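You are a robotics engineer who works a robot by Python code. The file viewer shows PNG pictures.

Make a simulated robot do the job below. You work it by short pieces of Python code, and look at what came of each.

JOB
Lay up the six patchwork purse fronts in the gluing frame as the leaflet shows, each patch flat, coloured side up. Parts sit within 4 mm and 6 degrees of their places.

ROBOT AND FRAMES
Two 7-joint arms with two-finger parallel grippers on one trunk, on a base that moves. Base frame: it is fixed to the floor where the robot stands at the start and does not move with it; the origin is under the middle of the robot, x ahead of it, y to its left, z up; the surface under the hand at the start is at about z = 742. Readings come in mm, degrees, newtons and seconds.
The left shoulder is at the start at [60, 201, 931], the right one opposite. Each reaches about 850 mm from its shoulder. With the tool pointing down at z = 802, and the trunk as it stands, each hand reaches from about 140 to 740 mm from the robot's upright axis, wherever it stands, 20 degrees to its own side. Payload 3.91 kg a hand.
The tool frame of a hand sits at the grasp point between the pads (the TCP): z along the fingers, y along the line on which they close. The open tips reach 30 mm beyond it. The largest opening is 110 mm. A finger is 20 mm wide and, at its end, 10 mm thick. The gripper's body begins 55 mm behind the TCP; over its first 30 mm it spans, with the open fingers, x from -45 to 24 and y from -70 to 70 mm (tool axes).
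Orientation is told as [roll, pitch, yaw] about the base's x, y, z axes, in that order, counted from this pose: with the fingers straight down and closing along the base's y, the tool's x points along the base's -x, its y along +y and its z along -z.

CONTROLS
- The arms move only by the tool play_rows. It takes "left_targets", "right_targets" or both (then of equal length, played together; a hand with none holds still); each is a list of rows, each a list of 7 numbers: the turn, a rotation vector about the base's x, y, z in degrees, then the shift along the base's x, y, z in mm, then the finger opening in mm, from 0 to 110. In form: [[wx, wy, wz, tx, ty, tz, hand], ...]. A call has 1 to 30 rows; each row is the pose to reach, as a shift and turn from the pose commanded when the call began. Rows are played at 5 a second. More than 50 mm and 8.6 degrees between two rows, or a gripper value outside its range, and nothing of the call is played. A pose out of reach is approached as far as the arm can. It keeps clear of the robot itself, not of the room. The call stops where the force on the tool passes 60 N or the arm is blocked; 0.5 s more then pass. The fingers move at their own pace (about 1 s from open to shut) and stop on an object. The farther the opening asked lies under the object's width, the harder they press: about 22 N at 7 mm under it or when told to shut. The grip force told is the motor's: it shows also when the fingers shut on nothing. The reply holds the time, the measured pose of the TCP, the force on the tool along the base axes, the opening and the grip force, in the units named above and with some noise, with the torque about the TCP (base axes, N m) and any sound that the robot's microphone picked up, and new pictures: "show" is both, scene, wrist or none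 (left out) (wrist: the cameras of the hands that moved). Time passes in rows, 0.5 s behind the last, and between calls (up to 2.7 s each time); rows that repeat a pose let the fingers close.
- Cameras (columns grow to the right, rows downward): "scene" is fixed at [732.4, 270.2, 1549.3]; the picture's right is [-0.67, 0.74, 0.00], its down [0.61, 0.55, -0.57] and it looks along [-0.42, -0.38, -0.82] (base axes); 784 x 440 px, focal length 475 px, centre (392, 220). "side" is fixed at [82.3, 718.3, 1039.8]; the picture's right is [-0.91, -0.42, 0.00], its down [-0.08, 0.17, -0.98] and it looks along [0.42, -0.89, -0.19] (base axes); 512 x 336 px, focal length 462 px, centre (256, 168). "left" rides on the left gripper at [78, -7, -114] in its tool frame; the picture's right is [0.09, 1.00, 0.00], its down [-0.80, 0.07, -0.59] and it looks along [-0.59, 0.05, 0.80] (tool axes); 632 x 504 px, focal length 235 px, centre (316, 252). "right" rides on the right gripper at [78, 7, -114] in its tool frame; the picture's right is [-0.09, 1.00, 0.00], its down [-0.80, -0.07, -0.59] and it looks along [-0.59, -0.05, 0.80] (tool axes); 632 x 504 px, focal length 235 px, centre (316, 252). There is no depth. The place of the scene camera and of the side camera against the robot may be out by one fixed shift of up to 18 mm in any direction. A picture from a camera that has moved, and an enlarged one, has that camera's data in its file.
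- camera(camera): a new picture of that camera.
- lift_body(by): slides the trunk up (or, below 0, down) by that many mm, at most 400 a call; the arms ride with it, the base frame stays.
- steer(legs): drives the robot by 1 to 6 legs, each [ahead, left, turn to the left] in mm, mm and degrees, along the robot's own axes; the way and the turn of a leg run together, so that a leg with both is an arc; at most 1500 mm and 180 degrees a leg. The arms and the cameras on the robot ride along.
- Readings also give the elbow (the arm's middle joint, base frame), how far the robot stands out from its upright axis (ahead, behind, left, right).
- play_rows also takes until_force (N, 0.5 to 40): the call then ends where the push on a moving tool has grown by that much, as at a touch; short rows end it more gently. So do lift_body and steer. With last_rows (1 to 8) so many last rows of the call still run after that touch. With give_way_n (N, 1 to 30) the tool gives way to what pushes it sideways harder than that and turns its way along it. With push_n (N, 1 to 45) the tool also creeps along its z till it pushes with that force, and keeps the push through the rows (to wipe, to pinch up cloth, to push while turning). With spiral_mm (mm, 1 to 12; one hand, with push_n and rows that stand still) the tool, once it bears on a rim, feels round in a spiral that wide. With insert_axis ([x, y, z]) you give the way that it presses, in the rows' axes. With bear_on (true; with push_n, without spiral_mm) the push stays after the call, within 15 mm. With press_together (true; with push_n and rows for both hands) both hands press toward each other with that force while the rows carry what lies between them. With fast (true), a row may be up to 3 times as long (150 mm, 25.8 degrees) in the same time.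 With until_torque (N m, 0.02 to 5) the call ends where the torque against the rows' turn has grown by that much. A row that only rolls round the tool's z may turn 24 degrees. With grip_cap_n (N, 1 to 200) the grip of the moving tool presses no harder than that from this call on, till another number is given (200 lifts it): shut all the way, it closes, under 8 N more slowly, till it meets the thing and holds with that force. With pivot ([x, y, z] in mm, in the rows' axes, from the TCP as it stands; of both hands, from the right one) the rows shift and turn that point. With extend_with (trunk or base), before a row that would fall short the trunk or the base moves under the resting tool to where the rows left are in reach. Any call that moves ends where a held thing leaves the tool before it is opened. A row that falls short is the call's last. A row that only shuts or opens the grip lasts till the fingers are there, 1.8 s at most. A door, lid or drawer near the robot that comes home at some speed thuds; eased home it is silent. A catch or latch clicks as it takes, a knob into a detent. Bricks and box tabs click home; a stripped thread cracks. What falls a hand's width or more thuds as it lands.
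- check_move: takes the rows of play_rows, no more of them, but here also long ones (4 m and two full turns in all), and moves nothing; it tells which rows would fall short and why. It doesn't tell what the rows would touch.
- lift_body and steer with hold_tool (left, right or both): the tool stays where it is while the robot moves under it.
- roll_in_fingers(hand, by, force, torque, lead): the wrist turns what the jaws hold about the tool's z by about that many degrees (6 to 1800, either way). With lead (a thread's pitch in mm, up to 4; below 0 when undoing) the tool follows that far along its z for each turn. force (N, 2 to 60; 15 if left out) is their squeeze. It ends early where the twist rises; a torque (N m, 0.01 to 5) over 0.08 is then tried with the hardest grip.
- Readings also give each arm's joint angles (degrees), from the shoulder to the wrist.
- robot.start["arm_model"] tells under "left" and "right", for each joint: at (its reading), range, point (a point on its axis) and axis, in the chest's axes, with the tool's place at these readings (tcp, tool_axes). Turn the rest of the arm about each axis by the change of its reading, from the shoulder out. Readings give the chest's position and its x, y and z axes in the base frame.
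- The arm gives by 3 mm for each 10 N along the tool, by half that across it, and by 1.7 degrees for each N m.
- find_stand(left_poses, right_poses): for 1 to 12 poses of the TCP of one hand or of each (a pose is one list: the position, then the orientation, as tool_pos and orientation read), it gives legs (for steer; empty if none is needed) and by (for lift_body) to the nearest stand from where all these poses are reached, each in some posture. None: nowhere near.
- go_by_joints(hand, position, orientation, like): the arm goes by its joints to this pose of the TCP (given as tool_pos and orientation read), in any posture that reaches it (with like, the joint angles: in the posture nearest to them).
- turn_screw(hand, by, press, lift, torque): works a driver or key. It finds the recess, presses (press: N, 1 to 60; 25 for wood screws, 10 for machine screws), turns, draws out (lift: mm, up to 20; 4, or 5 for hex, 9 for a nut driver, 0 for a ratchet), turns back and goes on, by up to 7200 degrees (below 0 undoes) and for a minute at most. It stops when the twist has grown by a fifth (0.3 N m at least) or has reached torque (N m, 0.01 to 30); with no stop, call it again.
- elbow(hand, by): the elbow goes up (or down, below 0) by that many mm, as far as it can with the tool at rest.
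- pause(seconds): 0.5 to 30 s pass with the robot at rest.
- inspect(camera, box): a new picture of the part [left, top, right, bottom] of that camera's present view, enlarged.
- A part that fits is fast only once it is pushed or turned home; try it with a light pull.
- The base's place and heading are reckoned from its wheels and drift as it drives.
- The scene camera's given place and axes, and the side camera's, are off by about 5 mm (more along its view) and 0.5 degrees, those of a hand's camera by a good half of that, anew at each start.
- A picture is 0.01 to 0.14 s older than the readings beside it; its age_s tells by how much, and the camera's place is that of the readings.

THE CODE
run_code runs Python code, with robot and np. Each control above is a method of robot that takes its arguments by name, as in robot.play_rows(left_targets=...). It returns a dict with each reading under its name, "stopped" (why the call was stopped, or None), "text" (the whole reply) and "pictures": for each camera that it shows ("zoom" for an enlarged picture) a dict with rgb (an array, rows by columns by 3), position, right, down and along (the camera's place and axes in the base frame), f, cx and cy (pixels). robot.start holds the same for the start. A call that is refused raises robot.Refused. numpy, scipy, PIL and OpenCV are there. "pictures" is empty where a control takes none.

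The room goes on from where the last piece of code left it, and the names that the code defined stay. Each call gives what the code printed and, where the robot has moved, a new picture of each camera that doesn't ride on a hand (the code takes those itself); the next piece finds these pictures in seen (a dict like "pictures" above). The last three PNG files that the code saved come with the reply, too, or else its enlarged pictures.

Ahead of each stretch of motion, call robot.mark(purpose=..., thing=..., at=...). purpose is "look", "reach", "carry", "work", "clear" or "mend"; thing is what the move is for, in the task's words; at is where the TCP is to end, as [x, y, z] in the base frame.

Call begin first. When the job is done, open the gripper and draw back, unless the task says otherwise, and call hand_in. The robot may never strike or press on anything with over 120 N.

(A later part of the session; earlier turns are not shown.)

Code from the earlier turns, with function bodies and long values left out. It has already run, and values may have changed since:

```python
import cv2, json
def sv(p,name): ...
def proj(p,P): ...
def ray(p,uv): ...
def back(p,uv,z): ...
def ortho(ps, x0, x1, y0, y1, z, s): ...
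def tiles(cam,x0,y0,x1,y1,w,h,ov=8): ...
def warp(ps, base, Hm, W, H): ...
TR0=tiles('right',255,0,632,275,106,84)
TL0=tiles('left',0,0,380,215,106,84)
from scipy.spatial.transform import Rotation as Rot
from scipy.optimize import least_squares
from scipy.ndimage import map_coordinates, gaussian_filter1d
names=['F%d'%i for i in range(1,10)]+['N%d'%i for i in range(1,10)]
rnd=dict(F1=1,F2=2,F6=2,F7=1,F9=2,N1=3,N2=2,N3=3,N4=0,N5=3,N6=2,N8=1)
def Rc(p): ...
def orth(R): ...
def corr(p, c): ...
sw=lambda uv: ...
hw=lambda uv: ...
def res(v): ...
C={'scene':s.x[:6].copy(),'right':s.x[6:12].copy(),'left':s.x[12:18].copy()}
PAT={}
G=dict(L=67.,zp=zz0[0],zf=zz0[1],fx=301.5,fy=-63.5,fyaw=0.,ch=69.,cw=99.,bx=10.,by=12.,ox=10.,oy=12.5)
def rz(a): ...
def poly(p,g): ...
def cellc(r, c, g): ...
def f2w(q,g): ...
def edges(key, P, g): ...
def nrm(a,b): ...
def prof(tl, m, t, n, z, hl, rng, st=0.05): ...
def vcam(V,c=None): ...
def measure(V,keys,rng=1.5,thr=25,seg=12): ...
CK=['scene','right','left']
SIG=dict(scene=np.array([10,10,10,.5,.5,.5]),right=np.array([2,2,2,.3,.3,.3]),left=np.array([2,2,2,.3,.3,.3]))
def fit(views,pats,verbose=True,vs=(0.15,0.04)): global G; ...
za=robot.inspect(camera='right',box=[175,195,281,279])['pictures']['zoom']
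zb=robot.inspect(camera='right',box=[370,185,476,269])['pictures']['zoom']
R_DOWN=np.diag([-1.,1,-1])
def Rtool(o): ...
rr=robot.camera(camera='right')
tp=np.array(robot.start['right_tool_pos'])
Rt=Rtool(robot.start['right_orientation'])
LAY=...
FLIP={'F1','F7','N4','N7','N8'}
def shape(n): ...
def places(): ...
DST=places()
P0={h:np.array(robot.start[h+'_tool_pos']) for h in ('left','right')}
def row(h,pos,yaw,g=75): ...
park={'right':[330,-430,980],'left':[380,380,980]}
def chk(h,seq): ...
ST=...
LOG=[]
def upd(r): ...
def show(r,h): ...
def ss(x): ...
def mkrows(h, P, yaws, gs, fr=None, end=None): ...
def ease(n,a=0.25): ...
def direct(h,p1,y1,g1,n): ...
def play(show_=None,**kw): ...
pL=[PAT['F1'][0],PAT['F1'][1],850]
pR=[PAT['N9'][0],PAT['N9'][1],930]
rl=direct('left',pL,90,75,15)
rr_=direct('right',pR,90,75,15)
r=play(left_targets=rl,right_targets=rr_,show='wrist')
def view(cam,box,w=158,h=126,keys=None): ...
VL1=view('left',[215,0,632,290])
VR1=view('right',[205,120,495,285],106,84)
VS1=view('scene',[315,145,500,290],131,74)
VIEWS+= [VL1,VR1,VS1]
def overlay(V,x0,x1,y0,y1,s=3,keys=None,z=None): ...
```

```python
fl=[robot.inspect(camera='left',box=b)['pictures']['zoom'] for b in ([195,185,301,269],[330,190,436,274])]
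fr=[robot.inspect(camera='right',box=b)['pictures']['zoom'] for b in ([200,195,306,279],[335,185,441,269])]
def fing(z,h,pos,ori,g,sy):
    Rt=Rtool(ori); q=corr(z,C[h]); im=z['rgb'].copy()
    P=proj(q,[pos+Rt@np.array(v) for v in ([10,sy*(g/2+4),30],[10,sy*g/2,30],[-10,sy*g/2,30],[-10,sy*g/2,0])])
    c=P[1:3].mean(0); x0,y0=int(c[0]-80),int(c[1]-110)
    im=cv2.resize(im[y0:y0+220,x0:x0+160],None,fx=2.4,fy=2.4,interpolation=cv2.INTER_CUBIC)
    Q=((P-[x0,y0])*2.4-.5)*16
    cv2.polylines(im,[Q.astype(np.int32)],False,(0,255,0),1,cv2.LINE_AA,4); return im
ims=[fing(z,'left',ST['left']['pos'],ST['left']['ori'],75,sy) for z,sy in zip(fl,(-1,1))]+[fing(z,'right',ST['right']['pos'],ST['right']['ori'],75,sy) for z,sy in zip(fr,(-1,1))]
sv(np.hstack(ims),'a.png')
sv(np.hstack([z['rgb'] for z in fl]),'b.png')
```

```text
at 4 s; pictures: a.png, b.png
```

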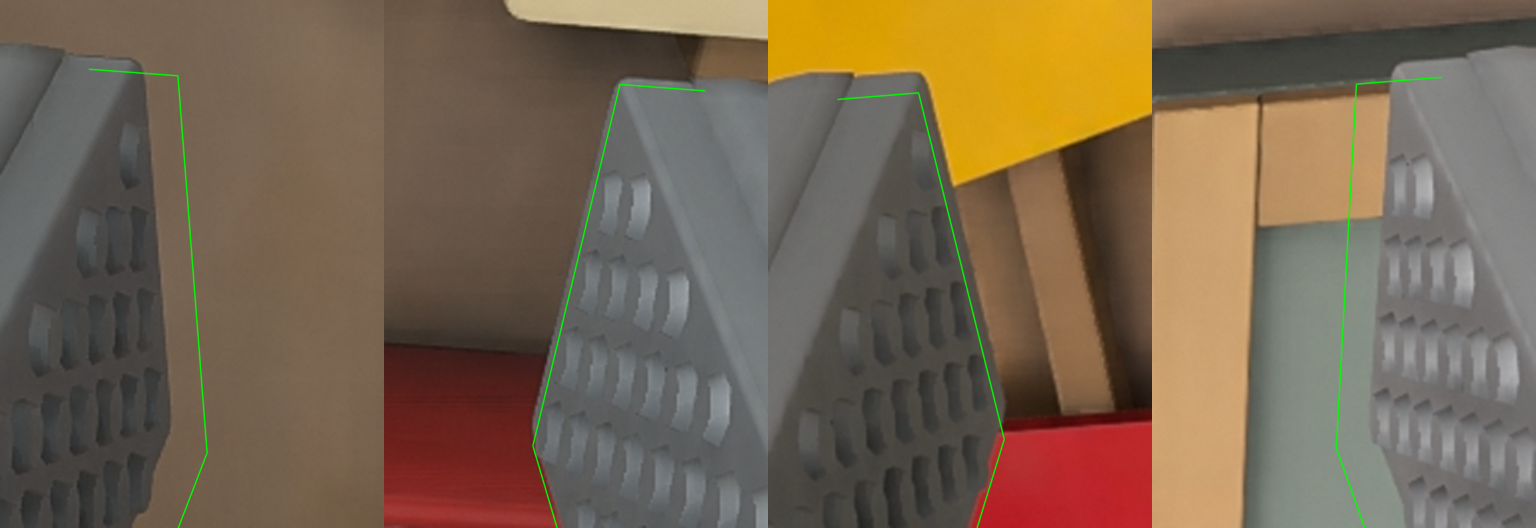

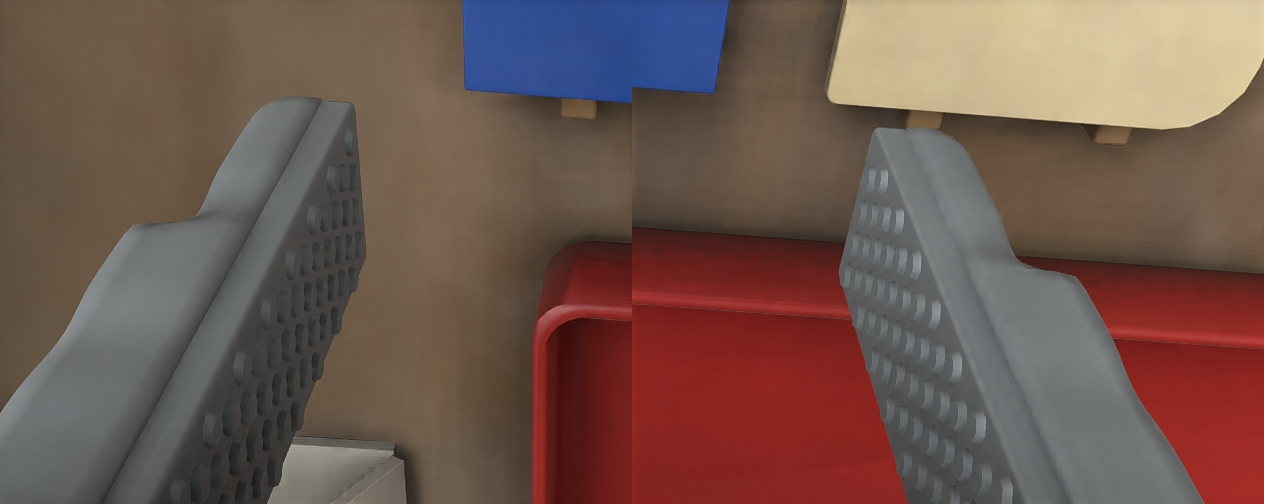

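```python
MS={'left':[(np.array(robot.start['left_tool_pos']),robot.start['left_orientation'],TL0[0]),(ST['left']['pos'].copy(),ST['left']['ori'].copy(),VL1['ref'])],
    'right':[(np.array(robot.start['right_tool_pos']),robot.start['right_orientation'],TR0[0]),(ST['right']['pos'].copy(),ST['right']['ori'].copy(),VR1['ref'])]}
MOUNT={}
for h in MS:
    Ts=[(Rtool(o).T@(p['position']-t),Rtool(o).T@orth(Rc(p))) for t,o,p in MS[h]]
    print(h,[x[0] for x in Ts],np.degrees(Rot.from_matrix(Ts[0][1].T@Ts[1][1]).as_rotvec()))
    MOUNT[h]=(np.mean([x[0] for x in Ts],0),orth(np.mean([x[1] for x in Ts],0)))
    print(np.round(MOUNT[h][1],4).tolist())
FOBS=[]
def addf(z,h,g,sy,near,far):
    for uv,sx in ((near,1),(far,-1)):
        FOBS.append((h,g,sy,sx,np.array([(uv[0]-z['cx'])/z['f'],(uv[1]-z['cy'])/z['f']])))
pan=[((141,60),(171,428)),((236,78),(148,428)),((158,71),(237,420)),((241,64),(218,430))]
for (z,h,sy),pp in zip([(fl[0],'left',-1),(fl[1],'left',1),(fr[0],'right',-1),(fr[1],'right',1)],pan):
    Rt=Rtool(ST[h]['ori']); P=proj(corr(z,C[h]),[ST[h]['pos']+Rt@np.array(v) for v in ([10,sy*37.5,30],[-10,sy*37.5,30])]); c=P.mean(0)
    o=np.array([int(c[0]-80),int(c[1]-110)])
    addf(z,h,75.05,sy,o+(np.array(pp[0])+.5)/2.4,o+(np.array(pp[1])+.5)/2.4)
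addf(za,'right',110,-1,(380.5,111),(421.5,246)); addf(zb,'right',110,1,(185.5,95),(166,238))
def mount(h,c):
    t,R=MOUNT[h]; return t+R@c[:3], R@Rot.from_rotvec(np.radians(c[3:])).as_matrix()
G.update(fd=0.7,fw=10.); GK=list(G)
PRI=dict(L=(68,0.3),cw=(100,0.3),fd=(0.7,0.3),fw=(10,0.3))
def fit(views,pats,verbose=True,vs=(0.3,0.06)):
    global G
    nv=len(views)
    v0=np.concatenate([C[k] for k in CK]+[[G[k] for k in GK]]+[PAT[n] for n in pats]+[V.get('d',np.zeros(6)) for V in views])
    grp=[]
    for V in views:
        d={}
        for key,ei,dc in V['obs']: d.setdefault(key,[]).append((ei,dc))
        grp.append({k:(np.array([e for e,_ in x]),np.array([c for _,c in x])) for k,x in d.items()})
    def un(v):
        c={k:v[6*i:6*i+6] for i,k in enumerate(CK)}; o=6*len(CK)
        g=dict(zip(GK,v[o:o+len(GK)])); o+=len(GK)
        P=dict(PAT)
        for n in pats: P[n]=v[o:o+7]; o+=7
        return c,g,P,v[o:].reshape(nv,6)
    def fres(c,g):
        r=[]; M={h:mount(h,c[h]) for h in MOUNT}
        for h,gg,sy,sx,uv in FOBS:
            t,R=M[h]; d=R.T@(np.array([sx*g['fw'],sy*(gg/2+g['fd']),30])-t)
            r.append((d[:2]/d[2]-uv)*d[2])
        return np.array(r)
    def rs(v,split=False):
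        c,g,P,dv=un(v); r=[]; EE={}
        for V,gr,d in zip(views,grp,dv):
            cam=corr(V['ref'],c[V['cam']]+d); R=Rc(cam); rr=[]
            for key,(ei,dc) in gr.items():
                if key not in EE:
                    E=edges(key,P,g); A=np.array([e[0] for e in E]); T=np.array([e[1] for e in E])-A; T/=np.linalg.norm(T,axis=1)[:,None]
                    EE[key]=(A,np.stack([-T[:,1],T[:,0]],1),E[0][2])
                A,N,z=EE[key]; D=dc@R.T; W=cam['position'][:2]+D[:,:2]*((z-cam['position'][2])/D[:,2:])
                rr.append(((W-A[ei])*N[ei]).sum(1))
            r.append(np.concatenate(rr))
        if split: return r
        r=np.concatenate(r)/0.06
        r=np.sign(r)*np.sqrt(2*np.log1p(r*r/2))
        pri=[c[k]/SIG[k] for k in CK]+[(dv/np.array([vs[0]]*3+[vs[1]]*3)).ravel(),(fres(c,g)/[0.12,0.25]).ravel()]
        for n in pats: pri+= [[P[n][3:].sum()*10,(P[n][2]-g['fyaw'])/.3],(P[n][3:]-PAT[n][3:])/2,(P[n][:2]-PAT[n][:2])/5]
        pri.append([(g[k]-G[k])/5 for k in GK]); pri.append([(g[k]-m)/s_ for k,(m,s_) in PRI.items()])
        return np.concatenate([r]+pri)
    s=least_squares(rs,v0,max_nfev=30,x_scale='jac'); c,g,P,dv=un(s.x)
    for k in CK: C[k]=c[k].copy()
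    G={k:float(x) for k,x in g.items()}
    for n in pats: PAT[n]=P[n].copy()
    for V,d in zip(views,dv): V['d']=d.copy()
    if verbose:
        cov=np.sqrt(np.diag(np.linalg.pinv(s.jac.T@s.jac)))
        for i,k in enumerate(CK): print(k,C[k],'+-',cov[6*i:6*i+6])
        print({k:(round(x,2),round(float(e),2)) for (k,x),e in zip(G.items(),cov[18:])})
        for V,r,d in zip(views,rs(s.x,True),dv): print(V['cam'],len(r),'med',np.round(np.median(np.abs(r)),3),d)
        print('finger',fres(c,g).T)
def vcam(V): return corr(V['ref'],C[V['cam']]+V.get('d',0))
def vtiles(V): return [corr(p,C[V['cam']]+V.get('d',0)) for p in V['tiles']]
def measure(V,keys,rng=1.5,thr=25,seg=12):
    tl=vtiles(V); cam=vcam(V); R=Rc(cam); out=[]
    for key in keys:
        for ei,(a,b,z,ta,tb) in enumerate(edges(key,PAT,G)):
            t,n=nrm(a,b); Ln=np.linalg.norm(b-a)-ta-tb
            if Ln<2: continue
            k=max(2,int(Ln/seg)) if Ln>10 else 1
            for j in range(k):
                m=a+t*(ta+(j+.5)*Ln/k)
                d=cam['position']-[*m,z]
                if (d[:2]@n)/d[2]>0.02: continue
                s,pr,mmpx=prof(tl,m,t,n,z,min(4,Ln/k/2),rng+1)
                if s is None: continue
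                gr=np.linalg.norm(gaussian_filter1d(pr,max(0.1,mmpx*0.6)/0.05,axis=0,order=1),axis=1)/0.05
                ok=np.abs(s)<=rng; i=np.argmax(gr*ok)
                if abs(s[i])>rng-0.1 or gr[i]*max(mmpx,.2)*3<thr: continue
                dd=0.5*(gr[i-1]-gr[i+1])/(gr[i-1]-2*gr[i]+gr[i+1])
                Pw=np.array([*(m+n*(s[i]+dd*0.05)),z]); dc=R.T@(Pw-cam['position'])
                out.append((key,ei,dc/dc[2]))
    V['obs']=out; return len(out)
fit(VIEWS,names,False)
for rng in (1.2,0.8):
    print([measure(V,['frame']+names,rng) for V in VIEWS]); fit(VIEWS,names,rng==0.8)
for n in names: print(n,PAT[n],'top',round(PAT[n][3]-PAT[n][4],1),'bot',round(PAT[n][6]-PAT[n][5],1))
```

```text
left [array([  77.59,   -8.14, -114.06]), array([  79.41,   -6.76, -114.11])] [-0.07 -0.28  0.04]
[[0.0901, -0.7994, -0.594], [0.9959, 0.073, 0.0528], [0.0011, -0.5964, 0.8027]]
right [array([  78.79,    6.64, -114.03]), array([  79.92,    7.66, -114.05])] [ 0.06 -0.11 -0.14]
[[-0.0886, -0.8005, -0.5927], [0.9961, -0.0715, -0.0522], [-0.0006, -0.595, 0.8037]]
[186, 193, 162, 54, 89, 125]
[184, 193, 162, 54, 85, 125]
scene [ 7.81  5.79  6.76 -0.26 -0.31 -0.24] +- [0.48 0.44 0.62 0.04 0.05 0.05]
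right [-2.35  1.9  -3.27  0.21 -0.08 -0.17] +- [0.15 0.16 0.38 0.04 0.05 0.05]
left [ 3.7  -0.87  2.72 -0.09 -0.27  0.24] +- [0.14 0.19 0.41 0.05 0.05 0.05]
{'L': (67.7, 0.06), 'zp': (754.67, 0.42), 'zf': (754.48, 0.42), 'fx': (301.17, 0.21), 'fy': (-63.32, 0.21), 'fyaw': (-0.03, 0.04), 'ch': (69.72, 0.05), 'cw': (99.81, 0.07), 'bx': (10.08, 0.03), 'by': (12.05, 0.04), 'ox': (9.94, 0.02), 'oy': (12.9, 0.03), 'fd': (0.73, 0.11), 'fw': (9.65, 0.08)}
scene 184 med 0.018 [-0.13 -0.07 -0.04 -0.01  0.01 -0.01]
right 193 med 0.013 [ 0.2  -0.38  0.2  -0.01 -0.06 -0.01]
left 162 med 0.016 [-0.49 -0.18 -0.66  0.03 -0.14 -0.  ]
left 54 med 0.014 [-0.4  -0.03  0.5  -0.01  0.02 -0.  ]
right 85 med 0.032 [-0.29  0.25 -0.29  0.03  0.05  0.02]
scene 125 med 0.02 [ 0.13  0.08  0.04  0.   -0.01  0.01]
finger [[ 0.1   0.03 -0.03  0.05 -0.14 -0.02  0.09  0.09 -0.08  0.2  -0.02 -0.11]
 [ 0.06 -0.01  0.05  0.02  0.11 -0.51 -0.   -0.64  0.05  0.53 -0.06  0.65]]
F1 [523.89 186.92   0.2   13.92 -14.19 -13.98  14.25] top 28.1 bot 28.2
F2 [523.8  131.35  -0.01  25.04 -15.11 -15.11   5.18] top 40.1 bot 20.3
F3 [523.76  83.01   0.06  16.76 -27.82  -5.87  16.93] top 44.6 bot 22.8
F4 [523.73   9.43   0.24  29.03 -11.45 -29.08  11.5 ] top 40.5 bot 40.6
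F5 [523.67 -65.52   0.24  12.   -29.57 -11.34  28.9 ] top 41.6 bot 40.2
F6 [ 523.63 -134.05    0.02   22.44  -13.53  -13.38    4.46] top 36.0 bot 17.8
F7 [ 523.59 -186.63   -0.08    4.59  -13.44  -13.57   22.43] top 18.0 bot 36.0
F8 [ 523.58 -244.02   -0.04   27.22  -27.24   -7.36    7.39] top 54.5 bot 14.8
F9 [ 523.62 -312.88    0.21    4.94  -15.2   -14.91   25.17] top 20.1 bot 40.1
N1 [438.01 184.5   -0.07  16.69  -5.63 -27.64  16.58] top 22.3 bot 44.2
N2 [437.97 122.78  -0.13  14.12 -14.07 -14.12  14.06] top 28.2 bot 28.2
N3 [438.06  73.57   0.17  14.96  -5.3  -24.92  15.26] top 20.3 bot 40.2
N4 [437.79  11.83  -0.    16.54 -27.54  -5.61  16.61] top 44.1 bot 22.2
N5 [437.83 -50.89  -0.02  15.05 -25.02  -5.08  15.05] top 40.1 bot 20.1
N6 [ 437.84 -118.58    0.11    4.56  -13.7   -13.53   22.66] top 18.3 bot 36.2
N7 [ 437.85 -169.18   -0.02   16.64   -5.83  -27.64   16.82] top 22.5 bot 44.5
N8 [ 437.73 -239.6    -0.13   22.62  -13.51  -13.69    4.58] top 36.1 bot 18.3
N9 [ 435.93 -303.65    0.5     7.38   -7.3   -27.31   27.23] top 14.7 bot 54.5
at 4 s; pictures: none, as the robot has not moved
```

```python
print(r['pictures']['left']['position'],VL1['ref']['position'],r['pictures']['left']['along'].tolist(),VL1['ref']['along'].tolist())
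print(r['pictures']['right']['position'],VR1['ref']['position'])
q=robot.camera(camera='left'); print(q['taken'] if not isinstance(q['taken'],dict) else list(q['taken']))
for i in range(2):
    q=upd(robot.pause(seconds=0.5)); show(q,'left'); show(q,'right')
    for h in ('left','right'):
        p=robot.camera(camera=h)['pictures'][h]; Rt=Rtool(ST[h]['ori'])
        print(h,p['position'],p['along'].tolist(),Rt.T@(p['position']-ST[h]['pos']),q[h+'_joint angles'])
```

```text
[527.9 103.4 965.7] [527.9 103.4 965.7] [-0.0529, 0.5946, -0.8022] [-0.0529, 0.5946, -0.8022]
[ 427.8 -381.2 1044.1] [ 427.8 -381.2 1044.1]

left t 4.6 pos [520.9, 182.8, 851.5] ori [0.1, 0.0, 90.1] F [0.5, 0.3, 0.1] grip 75.1 0.1 stop None
right t 4.6 pos [434.7, -301.2, 930.6] ori [0.2, -0.2, 89.9] F [-0.6, 0.1, 0.1] grip 75.0 0.1 stop None
left [528.  103.4 965.6] [-0.0531, 0.5948, -0.8021] [  79.41   -6.76 -114.11] [-20.8, 37.0, -20.0, 85.8, -9.4, 60.8, 99.2]
right [ 427.3 -381.5 1044.4] [0.0513, 0.5949, -0.8021] [  79.92    7.66 -114.05] [8.2, 13.6, 5.3, 95.3, -22.2, 71.6, -85.7]
left t 5.1 pos [520.9, 182.8, 851.5] ori [0.1, 0.0, 90.1] F [-0.3, 0.8, 0.0] grip 75.1 0.1 stop None
right t 5.1 pos [434.7, -301.1, 930.6] ori [0.2, -0.2, 89.9] F [0.5, -0.4, 0.2] grip 75.0 0.0 stop None
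left [528.  103.4 965.5] [-0.0531, 0.5949, -0.802] [  79.41   -6.76 -114.01] [-20.8, 37.0, -20.0, 85.7, -9.4, 60.8, 99.2]
right [ 427.3 -381.5 1044.4] [0.0513, 0.5949, -0.8021] [  80.02    7.66 -114.05] [8.2, 13.6, 5.4, 95.3, -22.2, 71.6, -85.7]
at 5 s; pictures: scene, side
```

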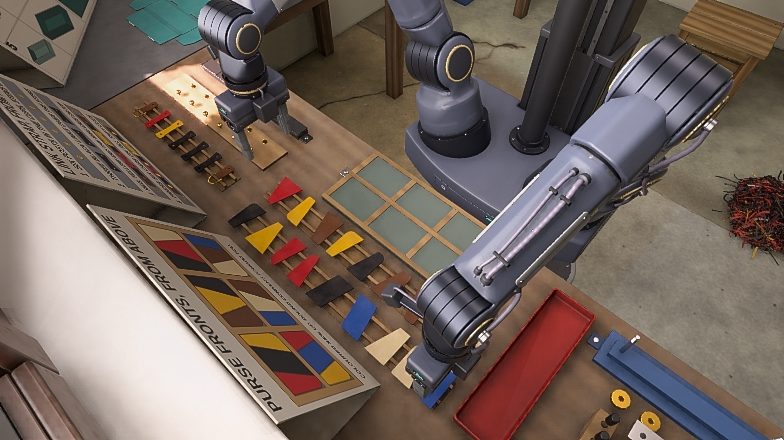

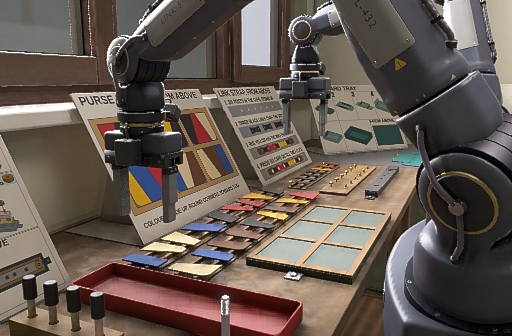

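```python
PRI=dict(cw=(100,0.05),by=(12,0.05),fd=(0.7,0.3),fw=(10,0.3))
fit(VIEWS,names,False,vs=(1.0,0.15))
print([measure(V,['frame']+names,0.8) for V in VIEWS]); fit(VIEWS,names,True,vs=(1.0,0.15))
def tcp_from(cam,h):
    t,R=mount(h,C[h]); Rt=Rc(cam)@R.T
    return cam['position']-Rt@t, Rot.from_matrix(Rt@R_DOWN).as_euler('xyz',degrees=True)
print('L0',tcp_from(vcam(VIEWS[2]),'left'),robot.start['left_tool_pos'],robot.start['left_orientation'])
print('R0',tcp_from(vcam(VIEWS[1]),'right'),robot.start['right_tool_pos'],robot.start['right_orientation'])
print('L1',tcp_from(vcam(VL1),'left'),VL1['pos'],VL1['ori']); print('R1',tcp_from(vcam(VR1),'right'),VR1['pos'],VR1['ori'])
from scipy.signal import find_peaks
def side(V,key,ei):
    a,b,z,_,_=edges(key,PAT,G)[ei]; t,n=nrm(a,b); m=(a+b)/2; d=vcam(V)['position']-[*m,z]
    s,pr,mm=prof(vtiles(V),m,t,n,z,4,5)
    gr=np.linalg.norm(gaussian_filter1d(pr,3,axis=0,order=1),axis=1); pk,_=find_peaks(gr,height=gr.max()*.15)
    k=(d[:2]@n)/d[2]; print(key,ei,'slope',round(k,2),'edges',s[pk],'depth',s[pk]/(k-s[pk]/d[2]),gr[pk])
for key,ei in (('F1',1),('N2',1),('F4',1),('F2',1),('frame',4),('frame',8)): side(VIEWS[1],key,ei)
for key,ei in (('F8',3),('N8',3),('F7',3),('frame',10)): side(VIEWS[2],key,ei)
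for key,ei in (('frame',14),('frame',10),('frame',13),('frame',25)): side(VS1,key,ei)
```

```text
[184, 192, 162, 54, 85, 125]
scene [ 7.9   6.24  6.01 -0.25 -0.31 -0.25] +- [1.09 0.96 1.   0.1  0.11 0.12]
right [-2.43  1.8  -2.78  0.19 -0.05 -0.19] +- [0.32 0.3  0.52 0.09 0.1  0.08]
left [ 3.57 -0.93  3.38 -0.09 -0.21  0.22] +- [0.29 0.31 0.63 0.1  0.1  0.1 ]
{'L': (67.8, 0.04), 'zp': (753.72, 0.73), 'zf': (753.55, 0.73), 'fx': (301.17, 0.49), 'fy': (-63.3, 0.53), 'fyaw': (0.0, 0.08), 'ch': (69.82, 0.04), 'cw': (99.98, 0.05), 'bx': (10.1, 0.03), 'by': (12.03, 0.03), 'ox': (9.96, 0.02), 'oy': (12.9, 0.03), 'fd': (0.59, 0.15), 'fw': (9.62, 0.08)}
scene 184 med 0.016 [-0.18 -0.11 -0.06 -0.02 -0.   -0.02]
right 192 med 0.014 [ 0.02 -0.52  0.1  -0.   -0.08 -0.01]
left 162 med 0.015 [-0.04 -0.39 -1.01  0.01 -0.18 -0.  ]
left 54 med 0.016 [-0.75 -0.05  0.62 -0.    0.02  0.01]
right 85 med 0.033 [-0.62 -0.03 -0.6   0.08  0.04  0.02]
scene 125 med 0.021 [ 0.26  0.17  0.12 -0.   -0.03 -0.  ]
finger [[ 0.06 -0.02 -0.04  0.02 -0.11  0.    0.07  0.06 -0.11  0.17  0.01 -0.09]
 [ 0.01 -0.05  0.03  0.02  0.09 -0.54  0.01 -0.63  0.02  0.5  -0.04  0.66]]
L0 (array([468.12, 137.71, 991.5 ]), array([-0.05,  0.14, -0.1 ])) [468.2, 138.6, 991.0] [0.0, 0.1, -0.1]
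R0 (array([ 365.47, -255.12,  978.24]), array([0.02, 0.17, 0.04])) [365.2, -254.6, 978.6] [0.0, 0.2, 0.1]
L1 (array([521.11, 182.38, 851.15]), array([ 0.03, -0.04, 90.  ])) [520.8 182.8 851.6] [ 0.1  0.  90.1]
R1 (array([ 435.29, -302.12,  930.62]), array([ 0.17, -0.09, 89.93])) [ 435.2 -300.9  930.3] [ 0.2 -0.2 89.9]
F1 1 slope 1.24 edges [-0.35  0.3   3.5 ] depth [-0.28  0.24  2.85] [2.64 9.64 5.77]
N2 1 slope 1.05 edges [-0.25  0.3   2.95] depth [-0.24  0.29  2.83] [ 2.56 11.36  4.53]
F4 1 slope 0.5 edges [0.2  1.45] depth [0.4  2.93] [9.64 2.02]
F2 1 slope 1.07 edges [0.25 3.  ] depth [0.23 2.82] [15.07 11.53]
frame 4 slope 1.02 edges [0.25 2.2  2.6  3.25] depth [0.25 2.17 2.57 3.22] [10.6   2.39  4.89  2.56]
frame 8 slope 0.69 edges [0.35 1.8  2.55] depth [0.51 2.62 3.72] [12.01  6.78  2.65]
F8 3 slope 1.1 edges [0.15 3.15] depth [0.14 2.89] [12.79  7.59]
N8 3 slope 1.03 edges [0.25 2.95] depth [0.24 2.88] [12.94  7.05]
F7 3 slope 0.75 edges [0.15 1.95 2.35] depth [0.2  2.6  3.14] [13.14  2.03  4.83]
Traceback (most recent call last):
  File "code16", line 18, in <module>
    for key,ei in (('F8',3),('N8',3),('F7',3),('frame',10)): side(VIEWS[2],key,ei)
                                                             ~~~~^^^^^^^^^^^^^^^^^
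  File "code16", line 15, in side
    gr=np.linalg.norm(gaussian_filter1d(pr,3,axis=0,order=1),axis=1); pk,_=find_peaks(gr,height=gr.max()*.15)
                      ~~~~~~~~~~~~~~~~~^^^^^^^^^^^^^^^^^^^^^
numpy.exceptions.AxisError: axis 0 is out of bounds for array of dimension 0
at 5 s; pictures: none, as the robot has not moved
```

```python
BIAS={}
for h,V in (('left',VL1),('right',VR1)):
    t,o=tcp_from(vcam(V),h); BIAS[h]=np.concatenate([V['pos']-t,V['ori']-o])
print(BIAS)
def descend(h,tgt,yaw,g,n,lead=0.6):
    # tgt, yaw in true terms; the sideways part is done in the first rows
    p0=ST[h]['pos']; y0=ST[h]['ori'][2]; p1=np.array(tgt)+BIAS[h][:3]; y1=yaw+BIAS[h][5]
    s=ease(n,0.35) if n>2 else np.arange(1,n+1)/n; u=ss(s/lead)
    P=[np.array([*(p0[:2]+(p1[:2]-p0[:2])*b),p0[2]+(p1[2]-p0[2])*a]) for a,b in zip(s,u)]
    return mkrows(h,P,y0+(y1-y0)*u,[g]*n,u,end=BIAS[h][3:5])
ZG=G['zp']-3.7+30
tgt=[PAT['F1'][0],PAT['F1'][1]+0.5,ZG]; print(tgt)
r=play(left_targets=descend('left',tgt,90,75,6),show='wrist')
sv(r['pictures']['left'],'a.png')
z=robot.inspect(camera='side',box=[110,228,196,284])['pictures']['zoom']; sv(cv2.resize(z['rgb'],None,fx=2,fy=2,interpolation=cv2.INTER_CUBIC),'b.png')
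VL2=view('left',[200,0,632,280])
print(measure(VL2,['frame']+names,2.0))
```

```text
{'left': array([-0.31,  0.42,  0.45,  0.07,  0.04,  0.1 ]), 'right': array([-0.09,  1.22, -0.32,  0.03, -0.11, -0.03])}
[np.float64(524.1160711247617), np.float64(187.92404778186702), 780.0186268786708]
left t 6.7 pos [522.7, 188.4, 781.3] ori [0.1, 0.0, 90.1] F [-0.1, 0.5, 0.3] grip 75.1 0.1 stop None
    ["left joints allow a turn about the tool's z of: [300.0, -120.0]"]
35
at 7 s; pictures: scene, side, a.png, b.png
```

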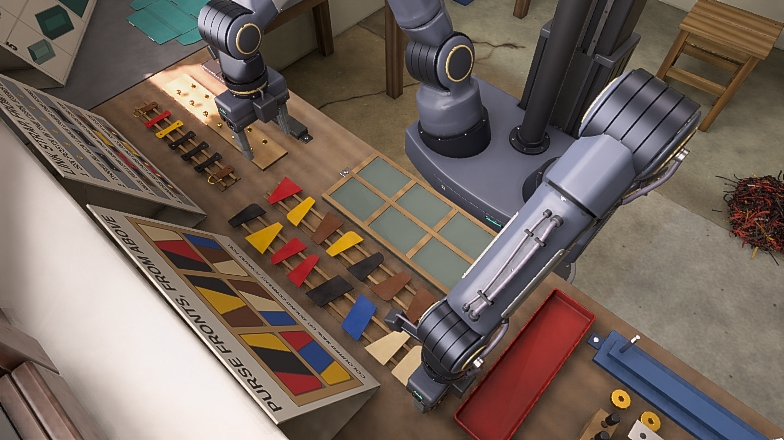

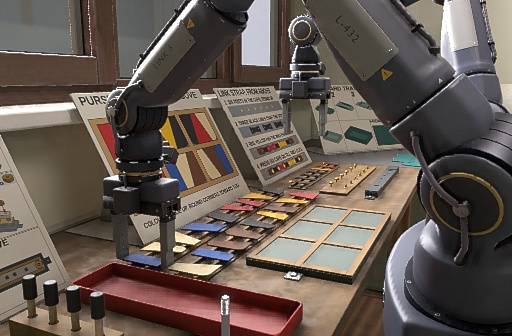

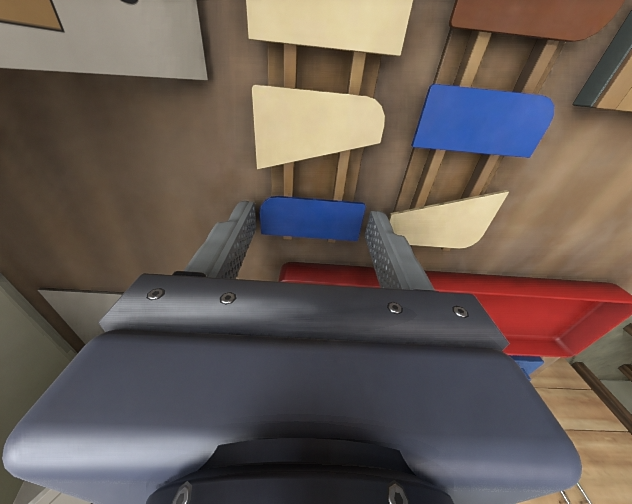

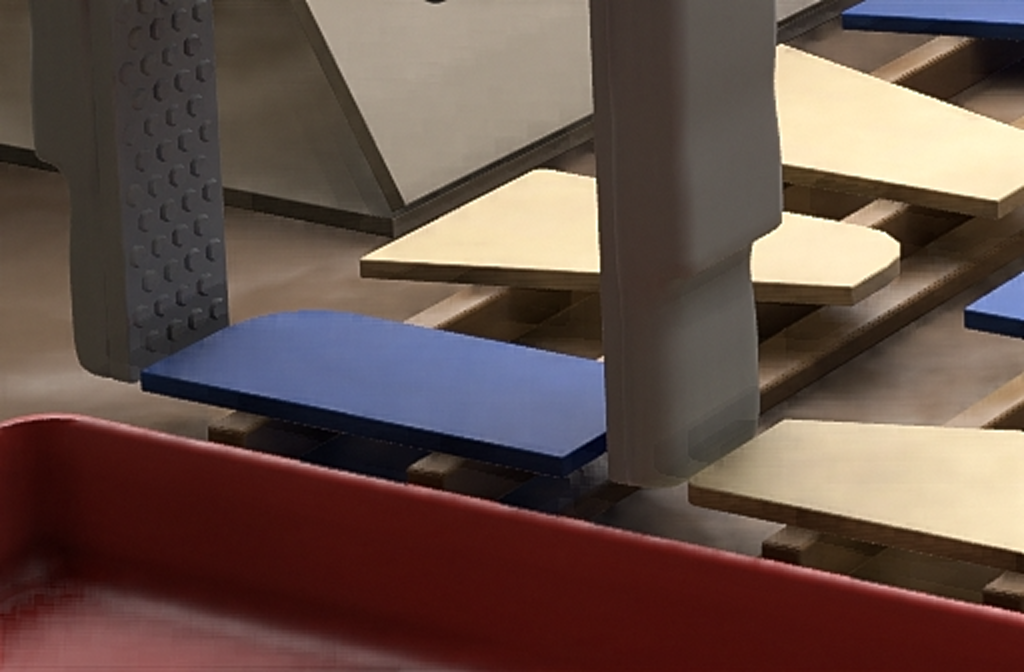

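```python
def posefit(V,keys,rngs=(2.0,0.8,0.6),vs=(1.5,0.15),quiet=False):
    V.setdefault('d',np.zeros(6))
    for rng in rngs:
        n=measure(V,keys,rng)
        EE={k:edges(k,PAT,G) for k in keys}
        A=np.array([EE[k][e][0] for k,e,_ in V['obs']]); N=np.array([nrm(*EE[k][e][:2])[1] for k,e,_ in V['obs']]); Z=np.array([EE[k][e][2] for k,e,_ in V['obs']]); D=np.array([c for _,_,c in V['obs']])
        def rs(d,raw=False):
            cam=corr(V['ref'],C[V['cam']]+d); Dw=D@Rc(cam).T
            W=cam['position'][:2]+Dw[:,:2]*((Z-cam['position'][2])/Dw[:,2])[:,None]
            r=((W-A)*N).sum(1)
            if raw: return r
            r=r/0.06; r=np.sign(r)*np.sqrt(2*np.log1p(r*r/2))
            return np.concatenate([r,d/np.array([vs[0]]*3+[vs[1]]*3)])
        def rs0(d): # a wider first pass
            r=rs(d,True)/0.5; return np.concatenate([np.sign(r)*np.sqrt(2*np.log1p(r*r/2))*3,d/np.array([vs[0]]*3+[vs[1]]*3)])
        d0=least_squares(rs0,V['d']).x if rng>1 else V['d']
        s=least_squares(rs,d0); V['d']=s.x
    res_=rs(s.x,True); V['q']=(n,np.median(np.abs(res_)),np.mean(np.abs(res_)<0.15))
    if V['cam'] in MOUNT:
        V['tcp'],V['tori']=tcp_from(vcam(V),V['cam'])
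        if not quiet: print('posefit n %d med %.3f in %.2f'%V['q'],'tcp',V['tcp'],V['tori'],'bias',V['pos']-V['tcp'],V['ori']-V['tori'])
    elif not quiet: print('posefit n %d med %.3f in %.2f'%V['q'],V['d'])
posefit(VL2,['frame']+names)
# side camera: fingertip against the patch
zs=z
Ws=[(poly(PAT['F1'],G)[0],G['zp'],(141,371)),(poly(PAT['F1'],G)[3],G['zp'],(565,458)),(poly(PAT['F2'],G)[0],G['zp'],(360,262)),(poly(PAT['F2'],G)[3],G['zp'],(852,288)),(poly(PAT['N1'],G)[0],G['zp'],(686,481)),(poly(PAT['N1'],G)[1],G['zp'],(789,419)),(poly(PAT['F3'],G)[3],G['zp'],(997,201)),(poly(PAT['N2'],G)[0],G['zp'],(965,311))]
f=lambda c:np.concatenate([(proj(corr(zs,c),[*p,zz])*2-uv) for p,zz,uv in Ws]+[c/np.array([10,10,10,.5,.5,.5])])
s=least_squares(f,np.zeros(6)); print(s.x,s.fun[:-6]); cs=corr(zs,s.x); C['side']=s.x
Rt=Rtool(VL2['tori'])
for sy in (-1,1): print(sy,proj(cs,[VL2['tcp']+Rt@[-9.7,sy*(37.55+0.6+d_),30] for d_ in (0,4)])*2)
print('patch bottom',proj(cs,[[*poly(PAT['F1'],G)[i],G['zp']-3] for i in (0,3)])*2)
im=cv2.resize(z['rgb'],None,fx=2,fy=2,interpolation=cv2.INTER_CUBIC)
for sy in (-1,1):
    Q=proj(cs,[VL2['tcp']+Rt@np.array(v) for v in ([9.7,sy*38.1,30],[-9.7,sy*38.1,30],[-9.7,sy*47.5,30],[9.7,sy*47.5,30])])*2
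    cv2.polylines(im,[((Q-.5)*16).astype(np.int32)],True,(0,255,0),1,cv2.LINE_AA,4)
sv(cv2.resize(im[300:520,40:800],None,fx=2,fy=2,interpolation=cv2.INTER_CUBIC),'a.png')
```

```text
posefit n 35 med 0.023 in 1.00 tcp [523.52 188.6  780.93] [ 0.08 -0.02 89.96] bias [-0.82 -0.2   0.37] [0.02 0.02 0.14]
[ -8.7   14.27 -11.43   0.12   0.53   0.02] [ 0.39  0.92  1.19 -0.3  -0.76 -1.31  0.99 -0.06 -0.71  1.03 -1.34 -0.13  0.23  1.7   0.03 -1.87]
-1 [[136.97 379.43]
 [113.1  374.64]]
1 [[613.86 475.23]
 [640.05 480.49]]
patch bottom [[142.59 393.54]
 [567.1  480.11]]
at 7 s; pictures: a.png
```

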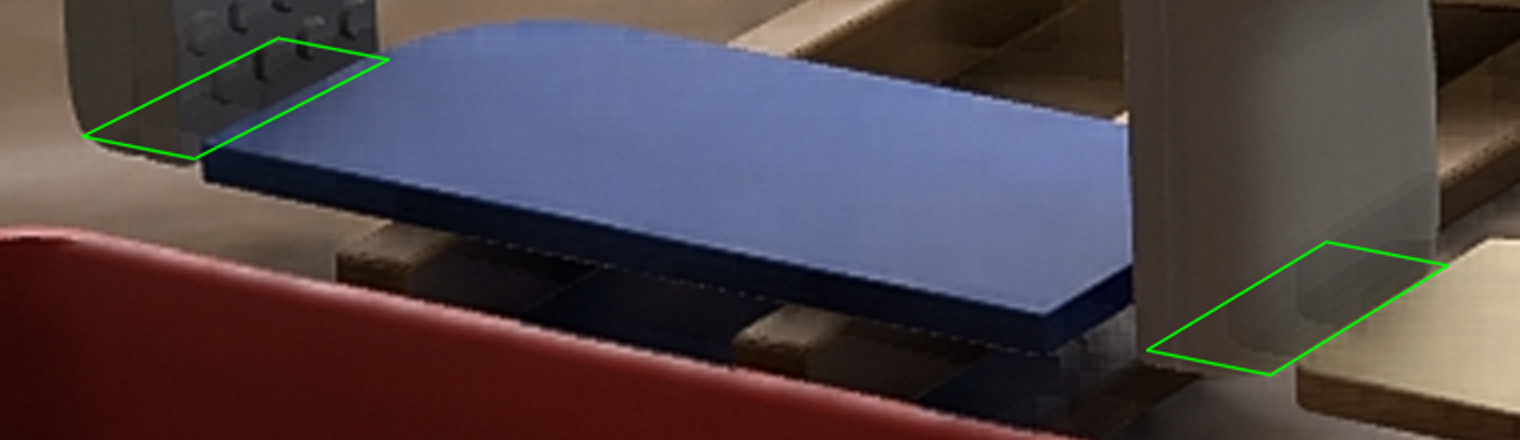

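```python
TIP={'left':30.7,'right':30.7}
def setbias(V):
    BIAS[V['cam']]=np.concatenate([V['pos']-V['tcp'],V['ori']-V['tori']])
setbias(VL2)
def easef(t,a):
    x=np.linspace(0,1,400); v=np.minimum(1,np.minimum(x,1-x)/a); s=np.cumsum(v); s=(s-s[0])/(s[-1]-s[0]); return np.interp(t,x,s)
def arc(h,tgt,yaw,g,ztop=815,up=True,bias=None,g0=None):
    b=BIAS[h] if bias is None else bias
    p0=ST[h]['pos']; y0=ST[h]['ori'][2]; p1=np.array(tgt)+b[:3]; y1=yaw+b[5]
    a=0.15 if abs(y1-y0)>120 else 0.3
    nm=max(np.linalg.norm((p1-p0)[:2])/42/(1-a),abs(y1-y0)/8.3/(1-a),5); n=int(np.ceil(nm+3))
    i=np.arange(1,n+1); u=easef((i-1.3)/(n-3),a)
    zt=max(ztop,p0[2]); zu=p0[2]+(zt-p0[2])*np.sin(np.pi/2*np.clip(i/3.5,0,1))**1.3; w=ss((n-i)/4.2)
    zz=zu*w+p1[2]*(1-w)
    P=[np.array([*(p0[:2]+(p1[:2]-p0[:2])*uu),z_]) for uu,z_ in zip(u,zz)]
    return mkrows(h,P,y0+(y1-y0)*u,[g]*n,u,end=b[3:5])
DST=places()
def dest(n): return f2w(DST[n],G)
GRIP=65.
def close(h): return play(**{h+'_targets':[[0,0,0,0,0,0,GRIP]]})
r=close('left')
off=PAT['F1'][:2]-VL2['tcp'][:2]; off[0]=0
tgt=[*(dest('F1')+off),G['zf']+TIP['left']+7]; print(tgt)
rows=arc('left',tgt,-90,GRIP); print(np.array(rows)); print(robot.check_move(left_targets=rows)['text'])
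z=robot.inspect(camera='left',box=[232,160,390,286])['pictures']['zoom']; sv(z,'a.png')
if 64<r['left_grip_width']<70 and r['left_grasp_force']>3:
    robot.mark(purpose='carry',thing='blue patch',at=[float(tgt[0]),float(tgt[1]),785.])
    r=play(left_targets=rows,show='wrist'); sv(r['pictures']['left'],'b.png')
    z=robot.inspect(camera='left',box=[232,160,390,286])['pictures']['zoom']; sv(z,'c.png')
```

```text
left t 7.8 pos [523.0, 188.1, 781.5] ori [0.2, -0.1, 90.1] F [-0.2, -0.1, 2.2] grip 67.4 6.2 stop None
    ["left joints allow a turn about the tool's z of: [300.0, -120.0]"]
[np.float64(261.2083682382737), np.float64(-29.645300755504003), 791.2500867115531]
[[   0.      0.      0.      0.      0.     11.31   65.  ]
 [  -0.     -0.     -0.56   -0.82   -0.68   24.33   65.  ]
 [  -0.     -0.     -3.13   -4.57   -3.79   32.41   65.  ]
 [  -0.01   -0.01   -7.8   -11.38   -9.44   33.5    65.  ]
 [  -0.01   -0.01  -14.54  -21.22  -17.61   33.5    65.  ]
 [  -0.02   -0.02  -22.66  -33.06  -27.44   33.5    65.  ]
 [  -0.03   -0.02  -30.8   -44.95  -37.3    33.5    65.  ]
 [  -0.04   -0.03  -38.94  -56.83  -47.16   33.5    65.  ]
 [  -0.05   -0.03  -47.09  -68.71  -57.03   33.5    65.  ]
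 [  -0.06   -0.03  -55.23  -80.6   -66.89   33.5    65.  ]
 [  -0.07   -0.03  -63.37  -92.48  -76.75   33.5    65.  ]
 [  -0.09   -0.03  -71.52 -104.36  -86.61   33.5    65.  ]
 [  -0.1    -0.03  -79.66 -116.25  -96.47   33.5    65.  ]
 [  -0.11   -0.03  -87.8  -128.13 -106.34   33.5    65.  ]
 [  -0.13   -0.02  -95.94 -140.01 -116.2    33.5    65.  ]
 [  -0.14   -0.01 -104.09 -151.89 -126.06   33.5    65.  ]
 [  -0.16   -0.   -112.23 -163.78 -135.92   33.5    65.  ]
 [  -0.17    0.01 -120.37 -175.66 -145.78   33.5    65.  ]
 [  -0.19    0.02 -128.52 -187.54 -155.65   33.5    65.  ]
 [  -0.21    0.04 -136.66 -199.43 -165.51   33.5    65.  ]
 [  -0.22    0.06 -144.8  -211.31 -175.37   33.5    65.  ]
 [  -0.24    0.08 -152.95 -223.19 -185.23   33.5    65.  ]
 [  -0.25    0.11 -161.09 -235.08 -195.09   33.5    65.  ]
 [  -0.27    0.14 -168.81 -246.35 -204.45   33.5    65.  ]
 [  -0.28    0.16 -174.59 -254.78 -211.45   33.35   65.  ]
 [  -0.28    0.18 -178.28 -260.17 -215.92   28.86   65.  ]
 [  -0.29    0.18 -179.88 -262.5  -217.86   20.98   65.  ]
 [  -0.29    0.18 -179.96 -262.61 -217.95   13.46   65.  ]
 [  -0.29    0.18 -179.96 -262.61 -217.95   10.12   65.  ]]
every row is in reach
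left t 13.9 pos [261.2, -29.5, 789.9] ori [-0.3, 0.3, -89.6] F [1.0, -0.1, 0.5] grip 67.3 6.5 stop None
    ["left joints allow a turn about the tool's z of: [190.0, -240.0]"]
at 14 s; pictures: scene, side, a.png, b.png, c.png
```

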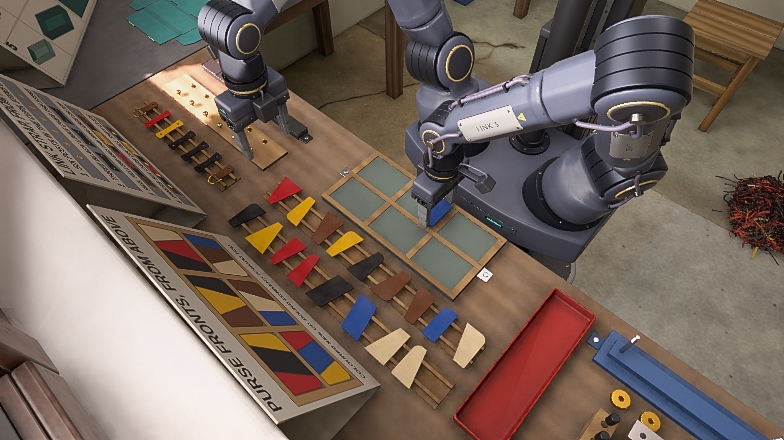

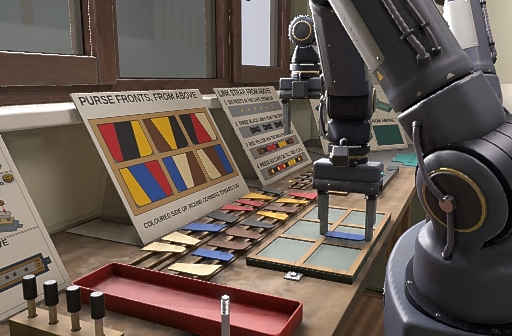

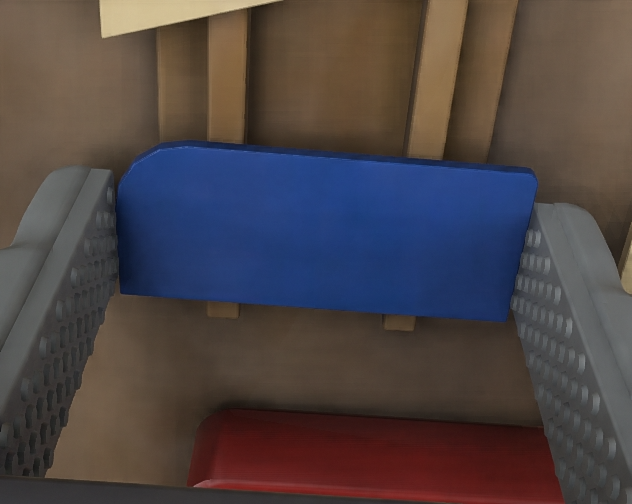

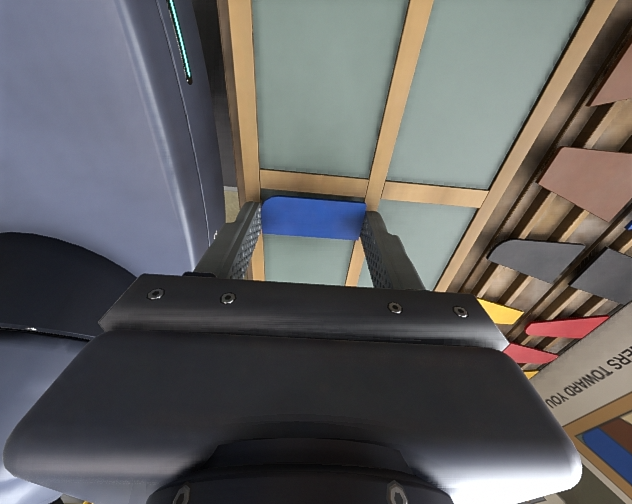

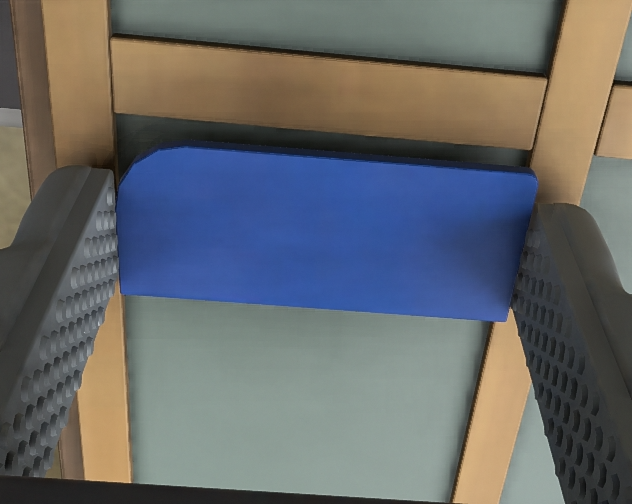

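```python
def edgeobs(V,q,z,tr,rng=1.0,all_=False,thr=20):
    tl=vtiles(V); cam=vcam(V); out=[]
    for i in range(4):
        a,b=q[i],q[(i+1)%4]; ta,tb=tr[i],tr[(i+1)%4]; t,n=nrm(a,b); Ln=np.linalg.norm(b-a)-ta-tb
        if Ln<2: continue
        k=max(2,int(Ln/8)) if Ln>8 else 1
        for j in range(k):
            m=a+t*(ta+(j+.5)*Ln/k); d=cam['position']-[*m,z]; sl=(d[:2]@n)/d[2]
            if sl>0.02 and not all_: continue
            s,pr,mmpx=prof(tl,m,t,n,z,min(3,Ln/k/2),rng+1)
            if s is None: continue
            gr=np.linalg.norm(gaussian_filter1d(pr,max(0.1,mmpx*0.6)/0.05,axis=0,order=1),axis=1)/0.05
            ii=np.argmax(gr*(np.abs(s)<=rng))
            if abs(s[ii])>rng-0.1 or gr[ii]*max(mmpx,.2)*3<thr: continue
            out.append((i,m+n*s[ii],sl))
    return out
def trims(n):
    tr=[2.5]*4
    if n in rnd: tr[rnd[n]]=13; tr[3-rnd[n]]=3.5
    return tr
def patchfit(V,n,pose,z,rngs=(2.2,0.8),draw=None,all_=False):
    # pose: x,y,yaw of the patch (yaw 0 = as it lay on the rack)
    base=poly(PAT[n],G)-PAT[n][:2]; Q=lambda p:base@rz(p[2]).T+p[:2]
    p=np.array(pose,float); p00=p.copy()
    for rng in rngs:
        ob=edgeobs(V,Q(p),z,trims(n),rng,all_=all_ and rng<1)
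        def rs(pp,raw=False):
            q=Q(pp); r=np.array([(w-q[i])@nrm(q[i],q[(i+1)%4])[1]-(0.15 if sl>0.02 else 0) for i,w,sl in ob])
            if raw: return r
            sc=0.4 if rng>1 else 0.12
            r=r/sc; return np.concatenate([np.sign(r)*np.sqrt(2*np.log1p(r*r/2)),(pp-p00)/[3,3,2]])
        p=least_squares(rs,p).x
    ob=edgeobs(V,Q(p),z,trims(n),0.8,all_=True); r=rs(p,True); ei=np.array([o[0] for o in ob])
    info={e:(int((ei==e).sum()),round(float(np.median(r[ei==e])),2)) for e in range(4) if (ei==e).any()}
    if draw:
        s=8; x1,y1=p[0]+48,p[1]+50
        o=ortho(vtiles(V),x1-96,x1,y1-100,y1,z,s)
        q=Q(p); cv2.polylines(o,[(np.stack([(y1-q[:,1])*s-.5,(x1-q[:,0])*s-.5],1)*16).astype(np.int32)],True,(0,255,0),1,cv2.LINE_AA,4); sv(o,draw)
    return p,info
def handview(h):
    T=tiles(h,130,0,500,290,196,156,ov=20)+[robot.inspect(camera=h,box=[237,160,395,286])['pictures']['zoom']]
    return dict(cam=h,ref=T[0],tiles=T,pos=ST[h]['pos'].copy(),ori=ST[h]['ori'].copy(),g=ST[h]['g'])
onrack=set(names)-{'F1'}
VL3=handview('left'); VL3['d']=VL2['d'].copy()
posefit(VL3,['frame']+sorted(onrack))
HELD=dict(n='F1',dz=VL2['tcp'][2]+0.2-G['zp'])
zh=VL3['tcp'][2]-HELD['dz']
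p,info=patchfit(VL3,'F1',[*(VL3['tcp'][:2]-off),180+VL3['tori'][2]+90],zh,draw='a.png')
print(p,info,'dest',dest('F1'),'zh',zh,'in hand',p[:2]-VL3['tcp'][:2],'expected',-off)
```

```text
posefit n 37 med 0.015 in 1.00 tcp [262.1  -29.58 790.67] [ -0.31   0.35 -89.65] bias [-0.9   0.08 -0.77] [ 0.01 -0.05  0.05]
[261.84 -27.72 180.48] {0: (2, -0.03), 1: (6, -0.15), 2: (2, -0.05), 3: (7, 0.0)} dest [261.21 -28.47] zh 763.2546274957074 in hand [-0.27  1.87] expected [-0.    1.18]
at 14 s; pictures: a.png
```

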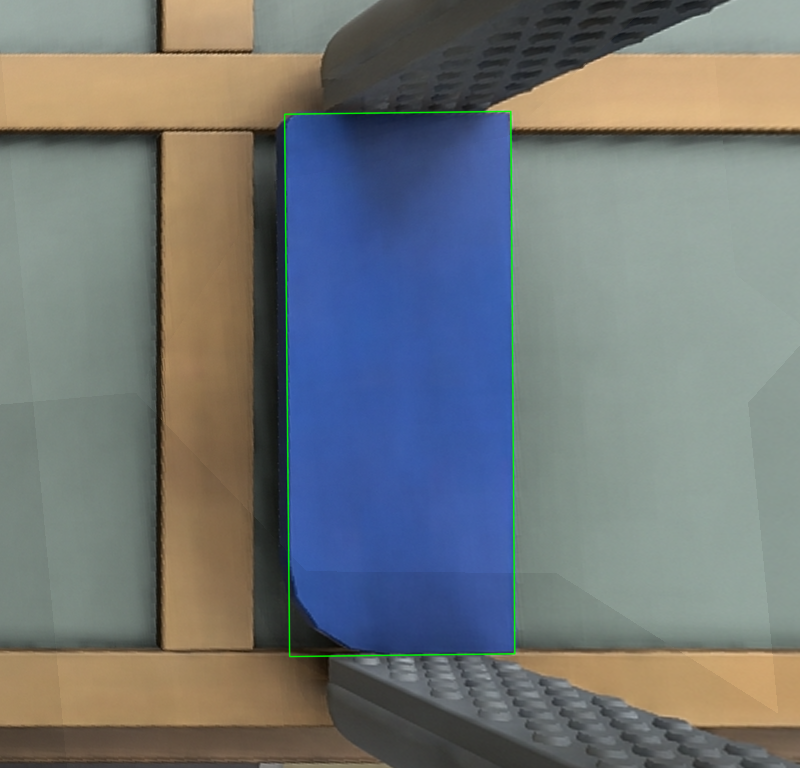

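```python
print(patchfit(VL2,'F1',[*PAT['F1'][:2],0],G['zp']),PAT['F1'][:2])
for dz in (-0.7,0,0.7): print(dz,patchfit(VL3,'F1',p,zh+dz))
VS2=view('scene',[385,165,516,305],131,74); VS2['d']=VS1['d'].copy()
posefit(VS2,['frame'],vs=(0.4,0.06))
print(patchfit(VS2,'F1',p,zh,draw='a.png'))
zz=robot.inspect(camera='side',box=[305,210,391,266])['pictures']['zoom']; sv(cv2.resize(zz['rgb'],None,fx=2,fy=2,interpolation=cv2.INTER_CUBIC),'b.png')
```

```text
(array([524.12, 187.45,  -0.02]), {0: (2, -0.02), 1: (6, 0.0), 2: (2, -0.07), 3: (7, -0.0)}) [524.12 187.42]
-0.7 (array([261.8 , -28.16, 180.44]), {0: (2, 0.08), 1: (6, 0.0), 2: (2, 0.18), 3: (7, -0.0)})
0 (array([261.83, -27.72, 180.49]), {0: (2, -0.03), 1: (6, -0.15), 2: (2, -0.05), 3: (7, -0.0)})
0.7 (array([261.97, -27.27, 180.53]), {0: (2, -0.03), 1: (6, -0.27), 2: (2, 0.18), 3: (7, -0.0)})
posefit n 64 med 0.020 in 0.98 [ 0.53 -0.11  0.05 -0.02 -0.04  0.02]
(array([261.78, -26.6 , 179.7 ]), {0: (2, 0.03), 1: (1, -0.55), 2: (1, -0.1), 3: (5, 0.0)})
at 14 s; pictures: a.png, b.png
```

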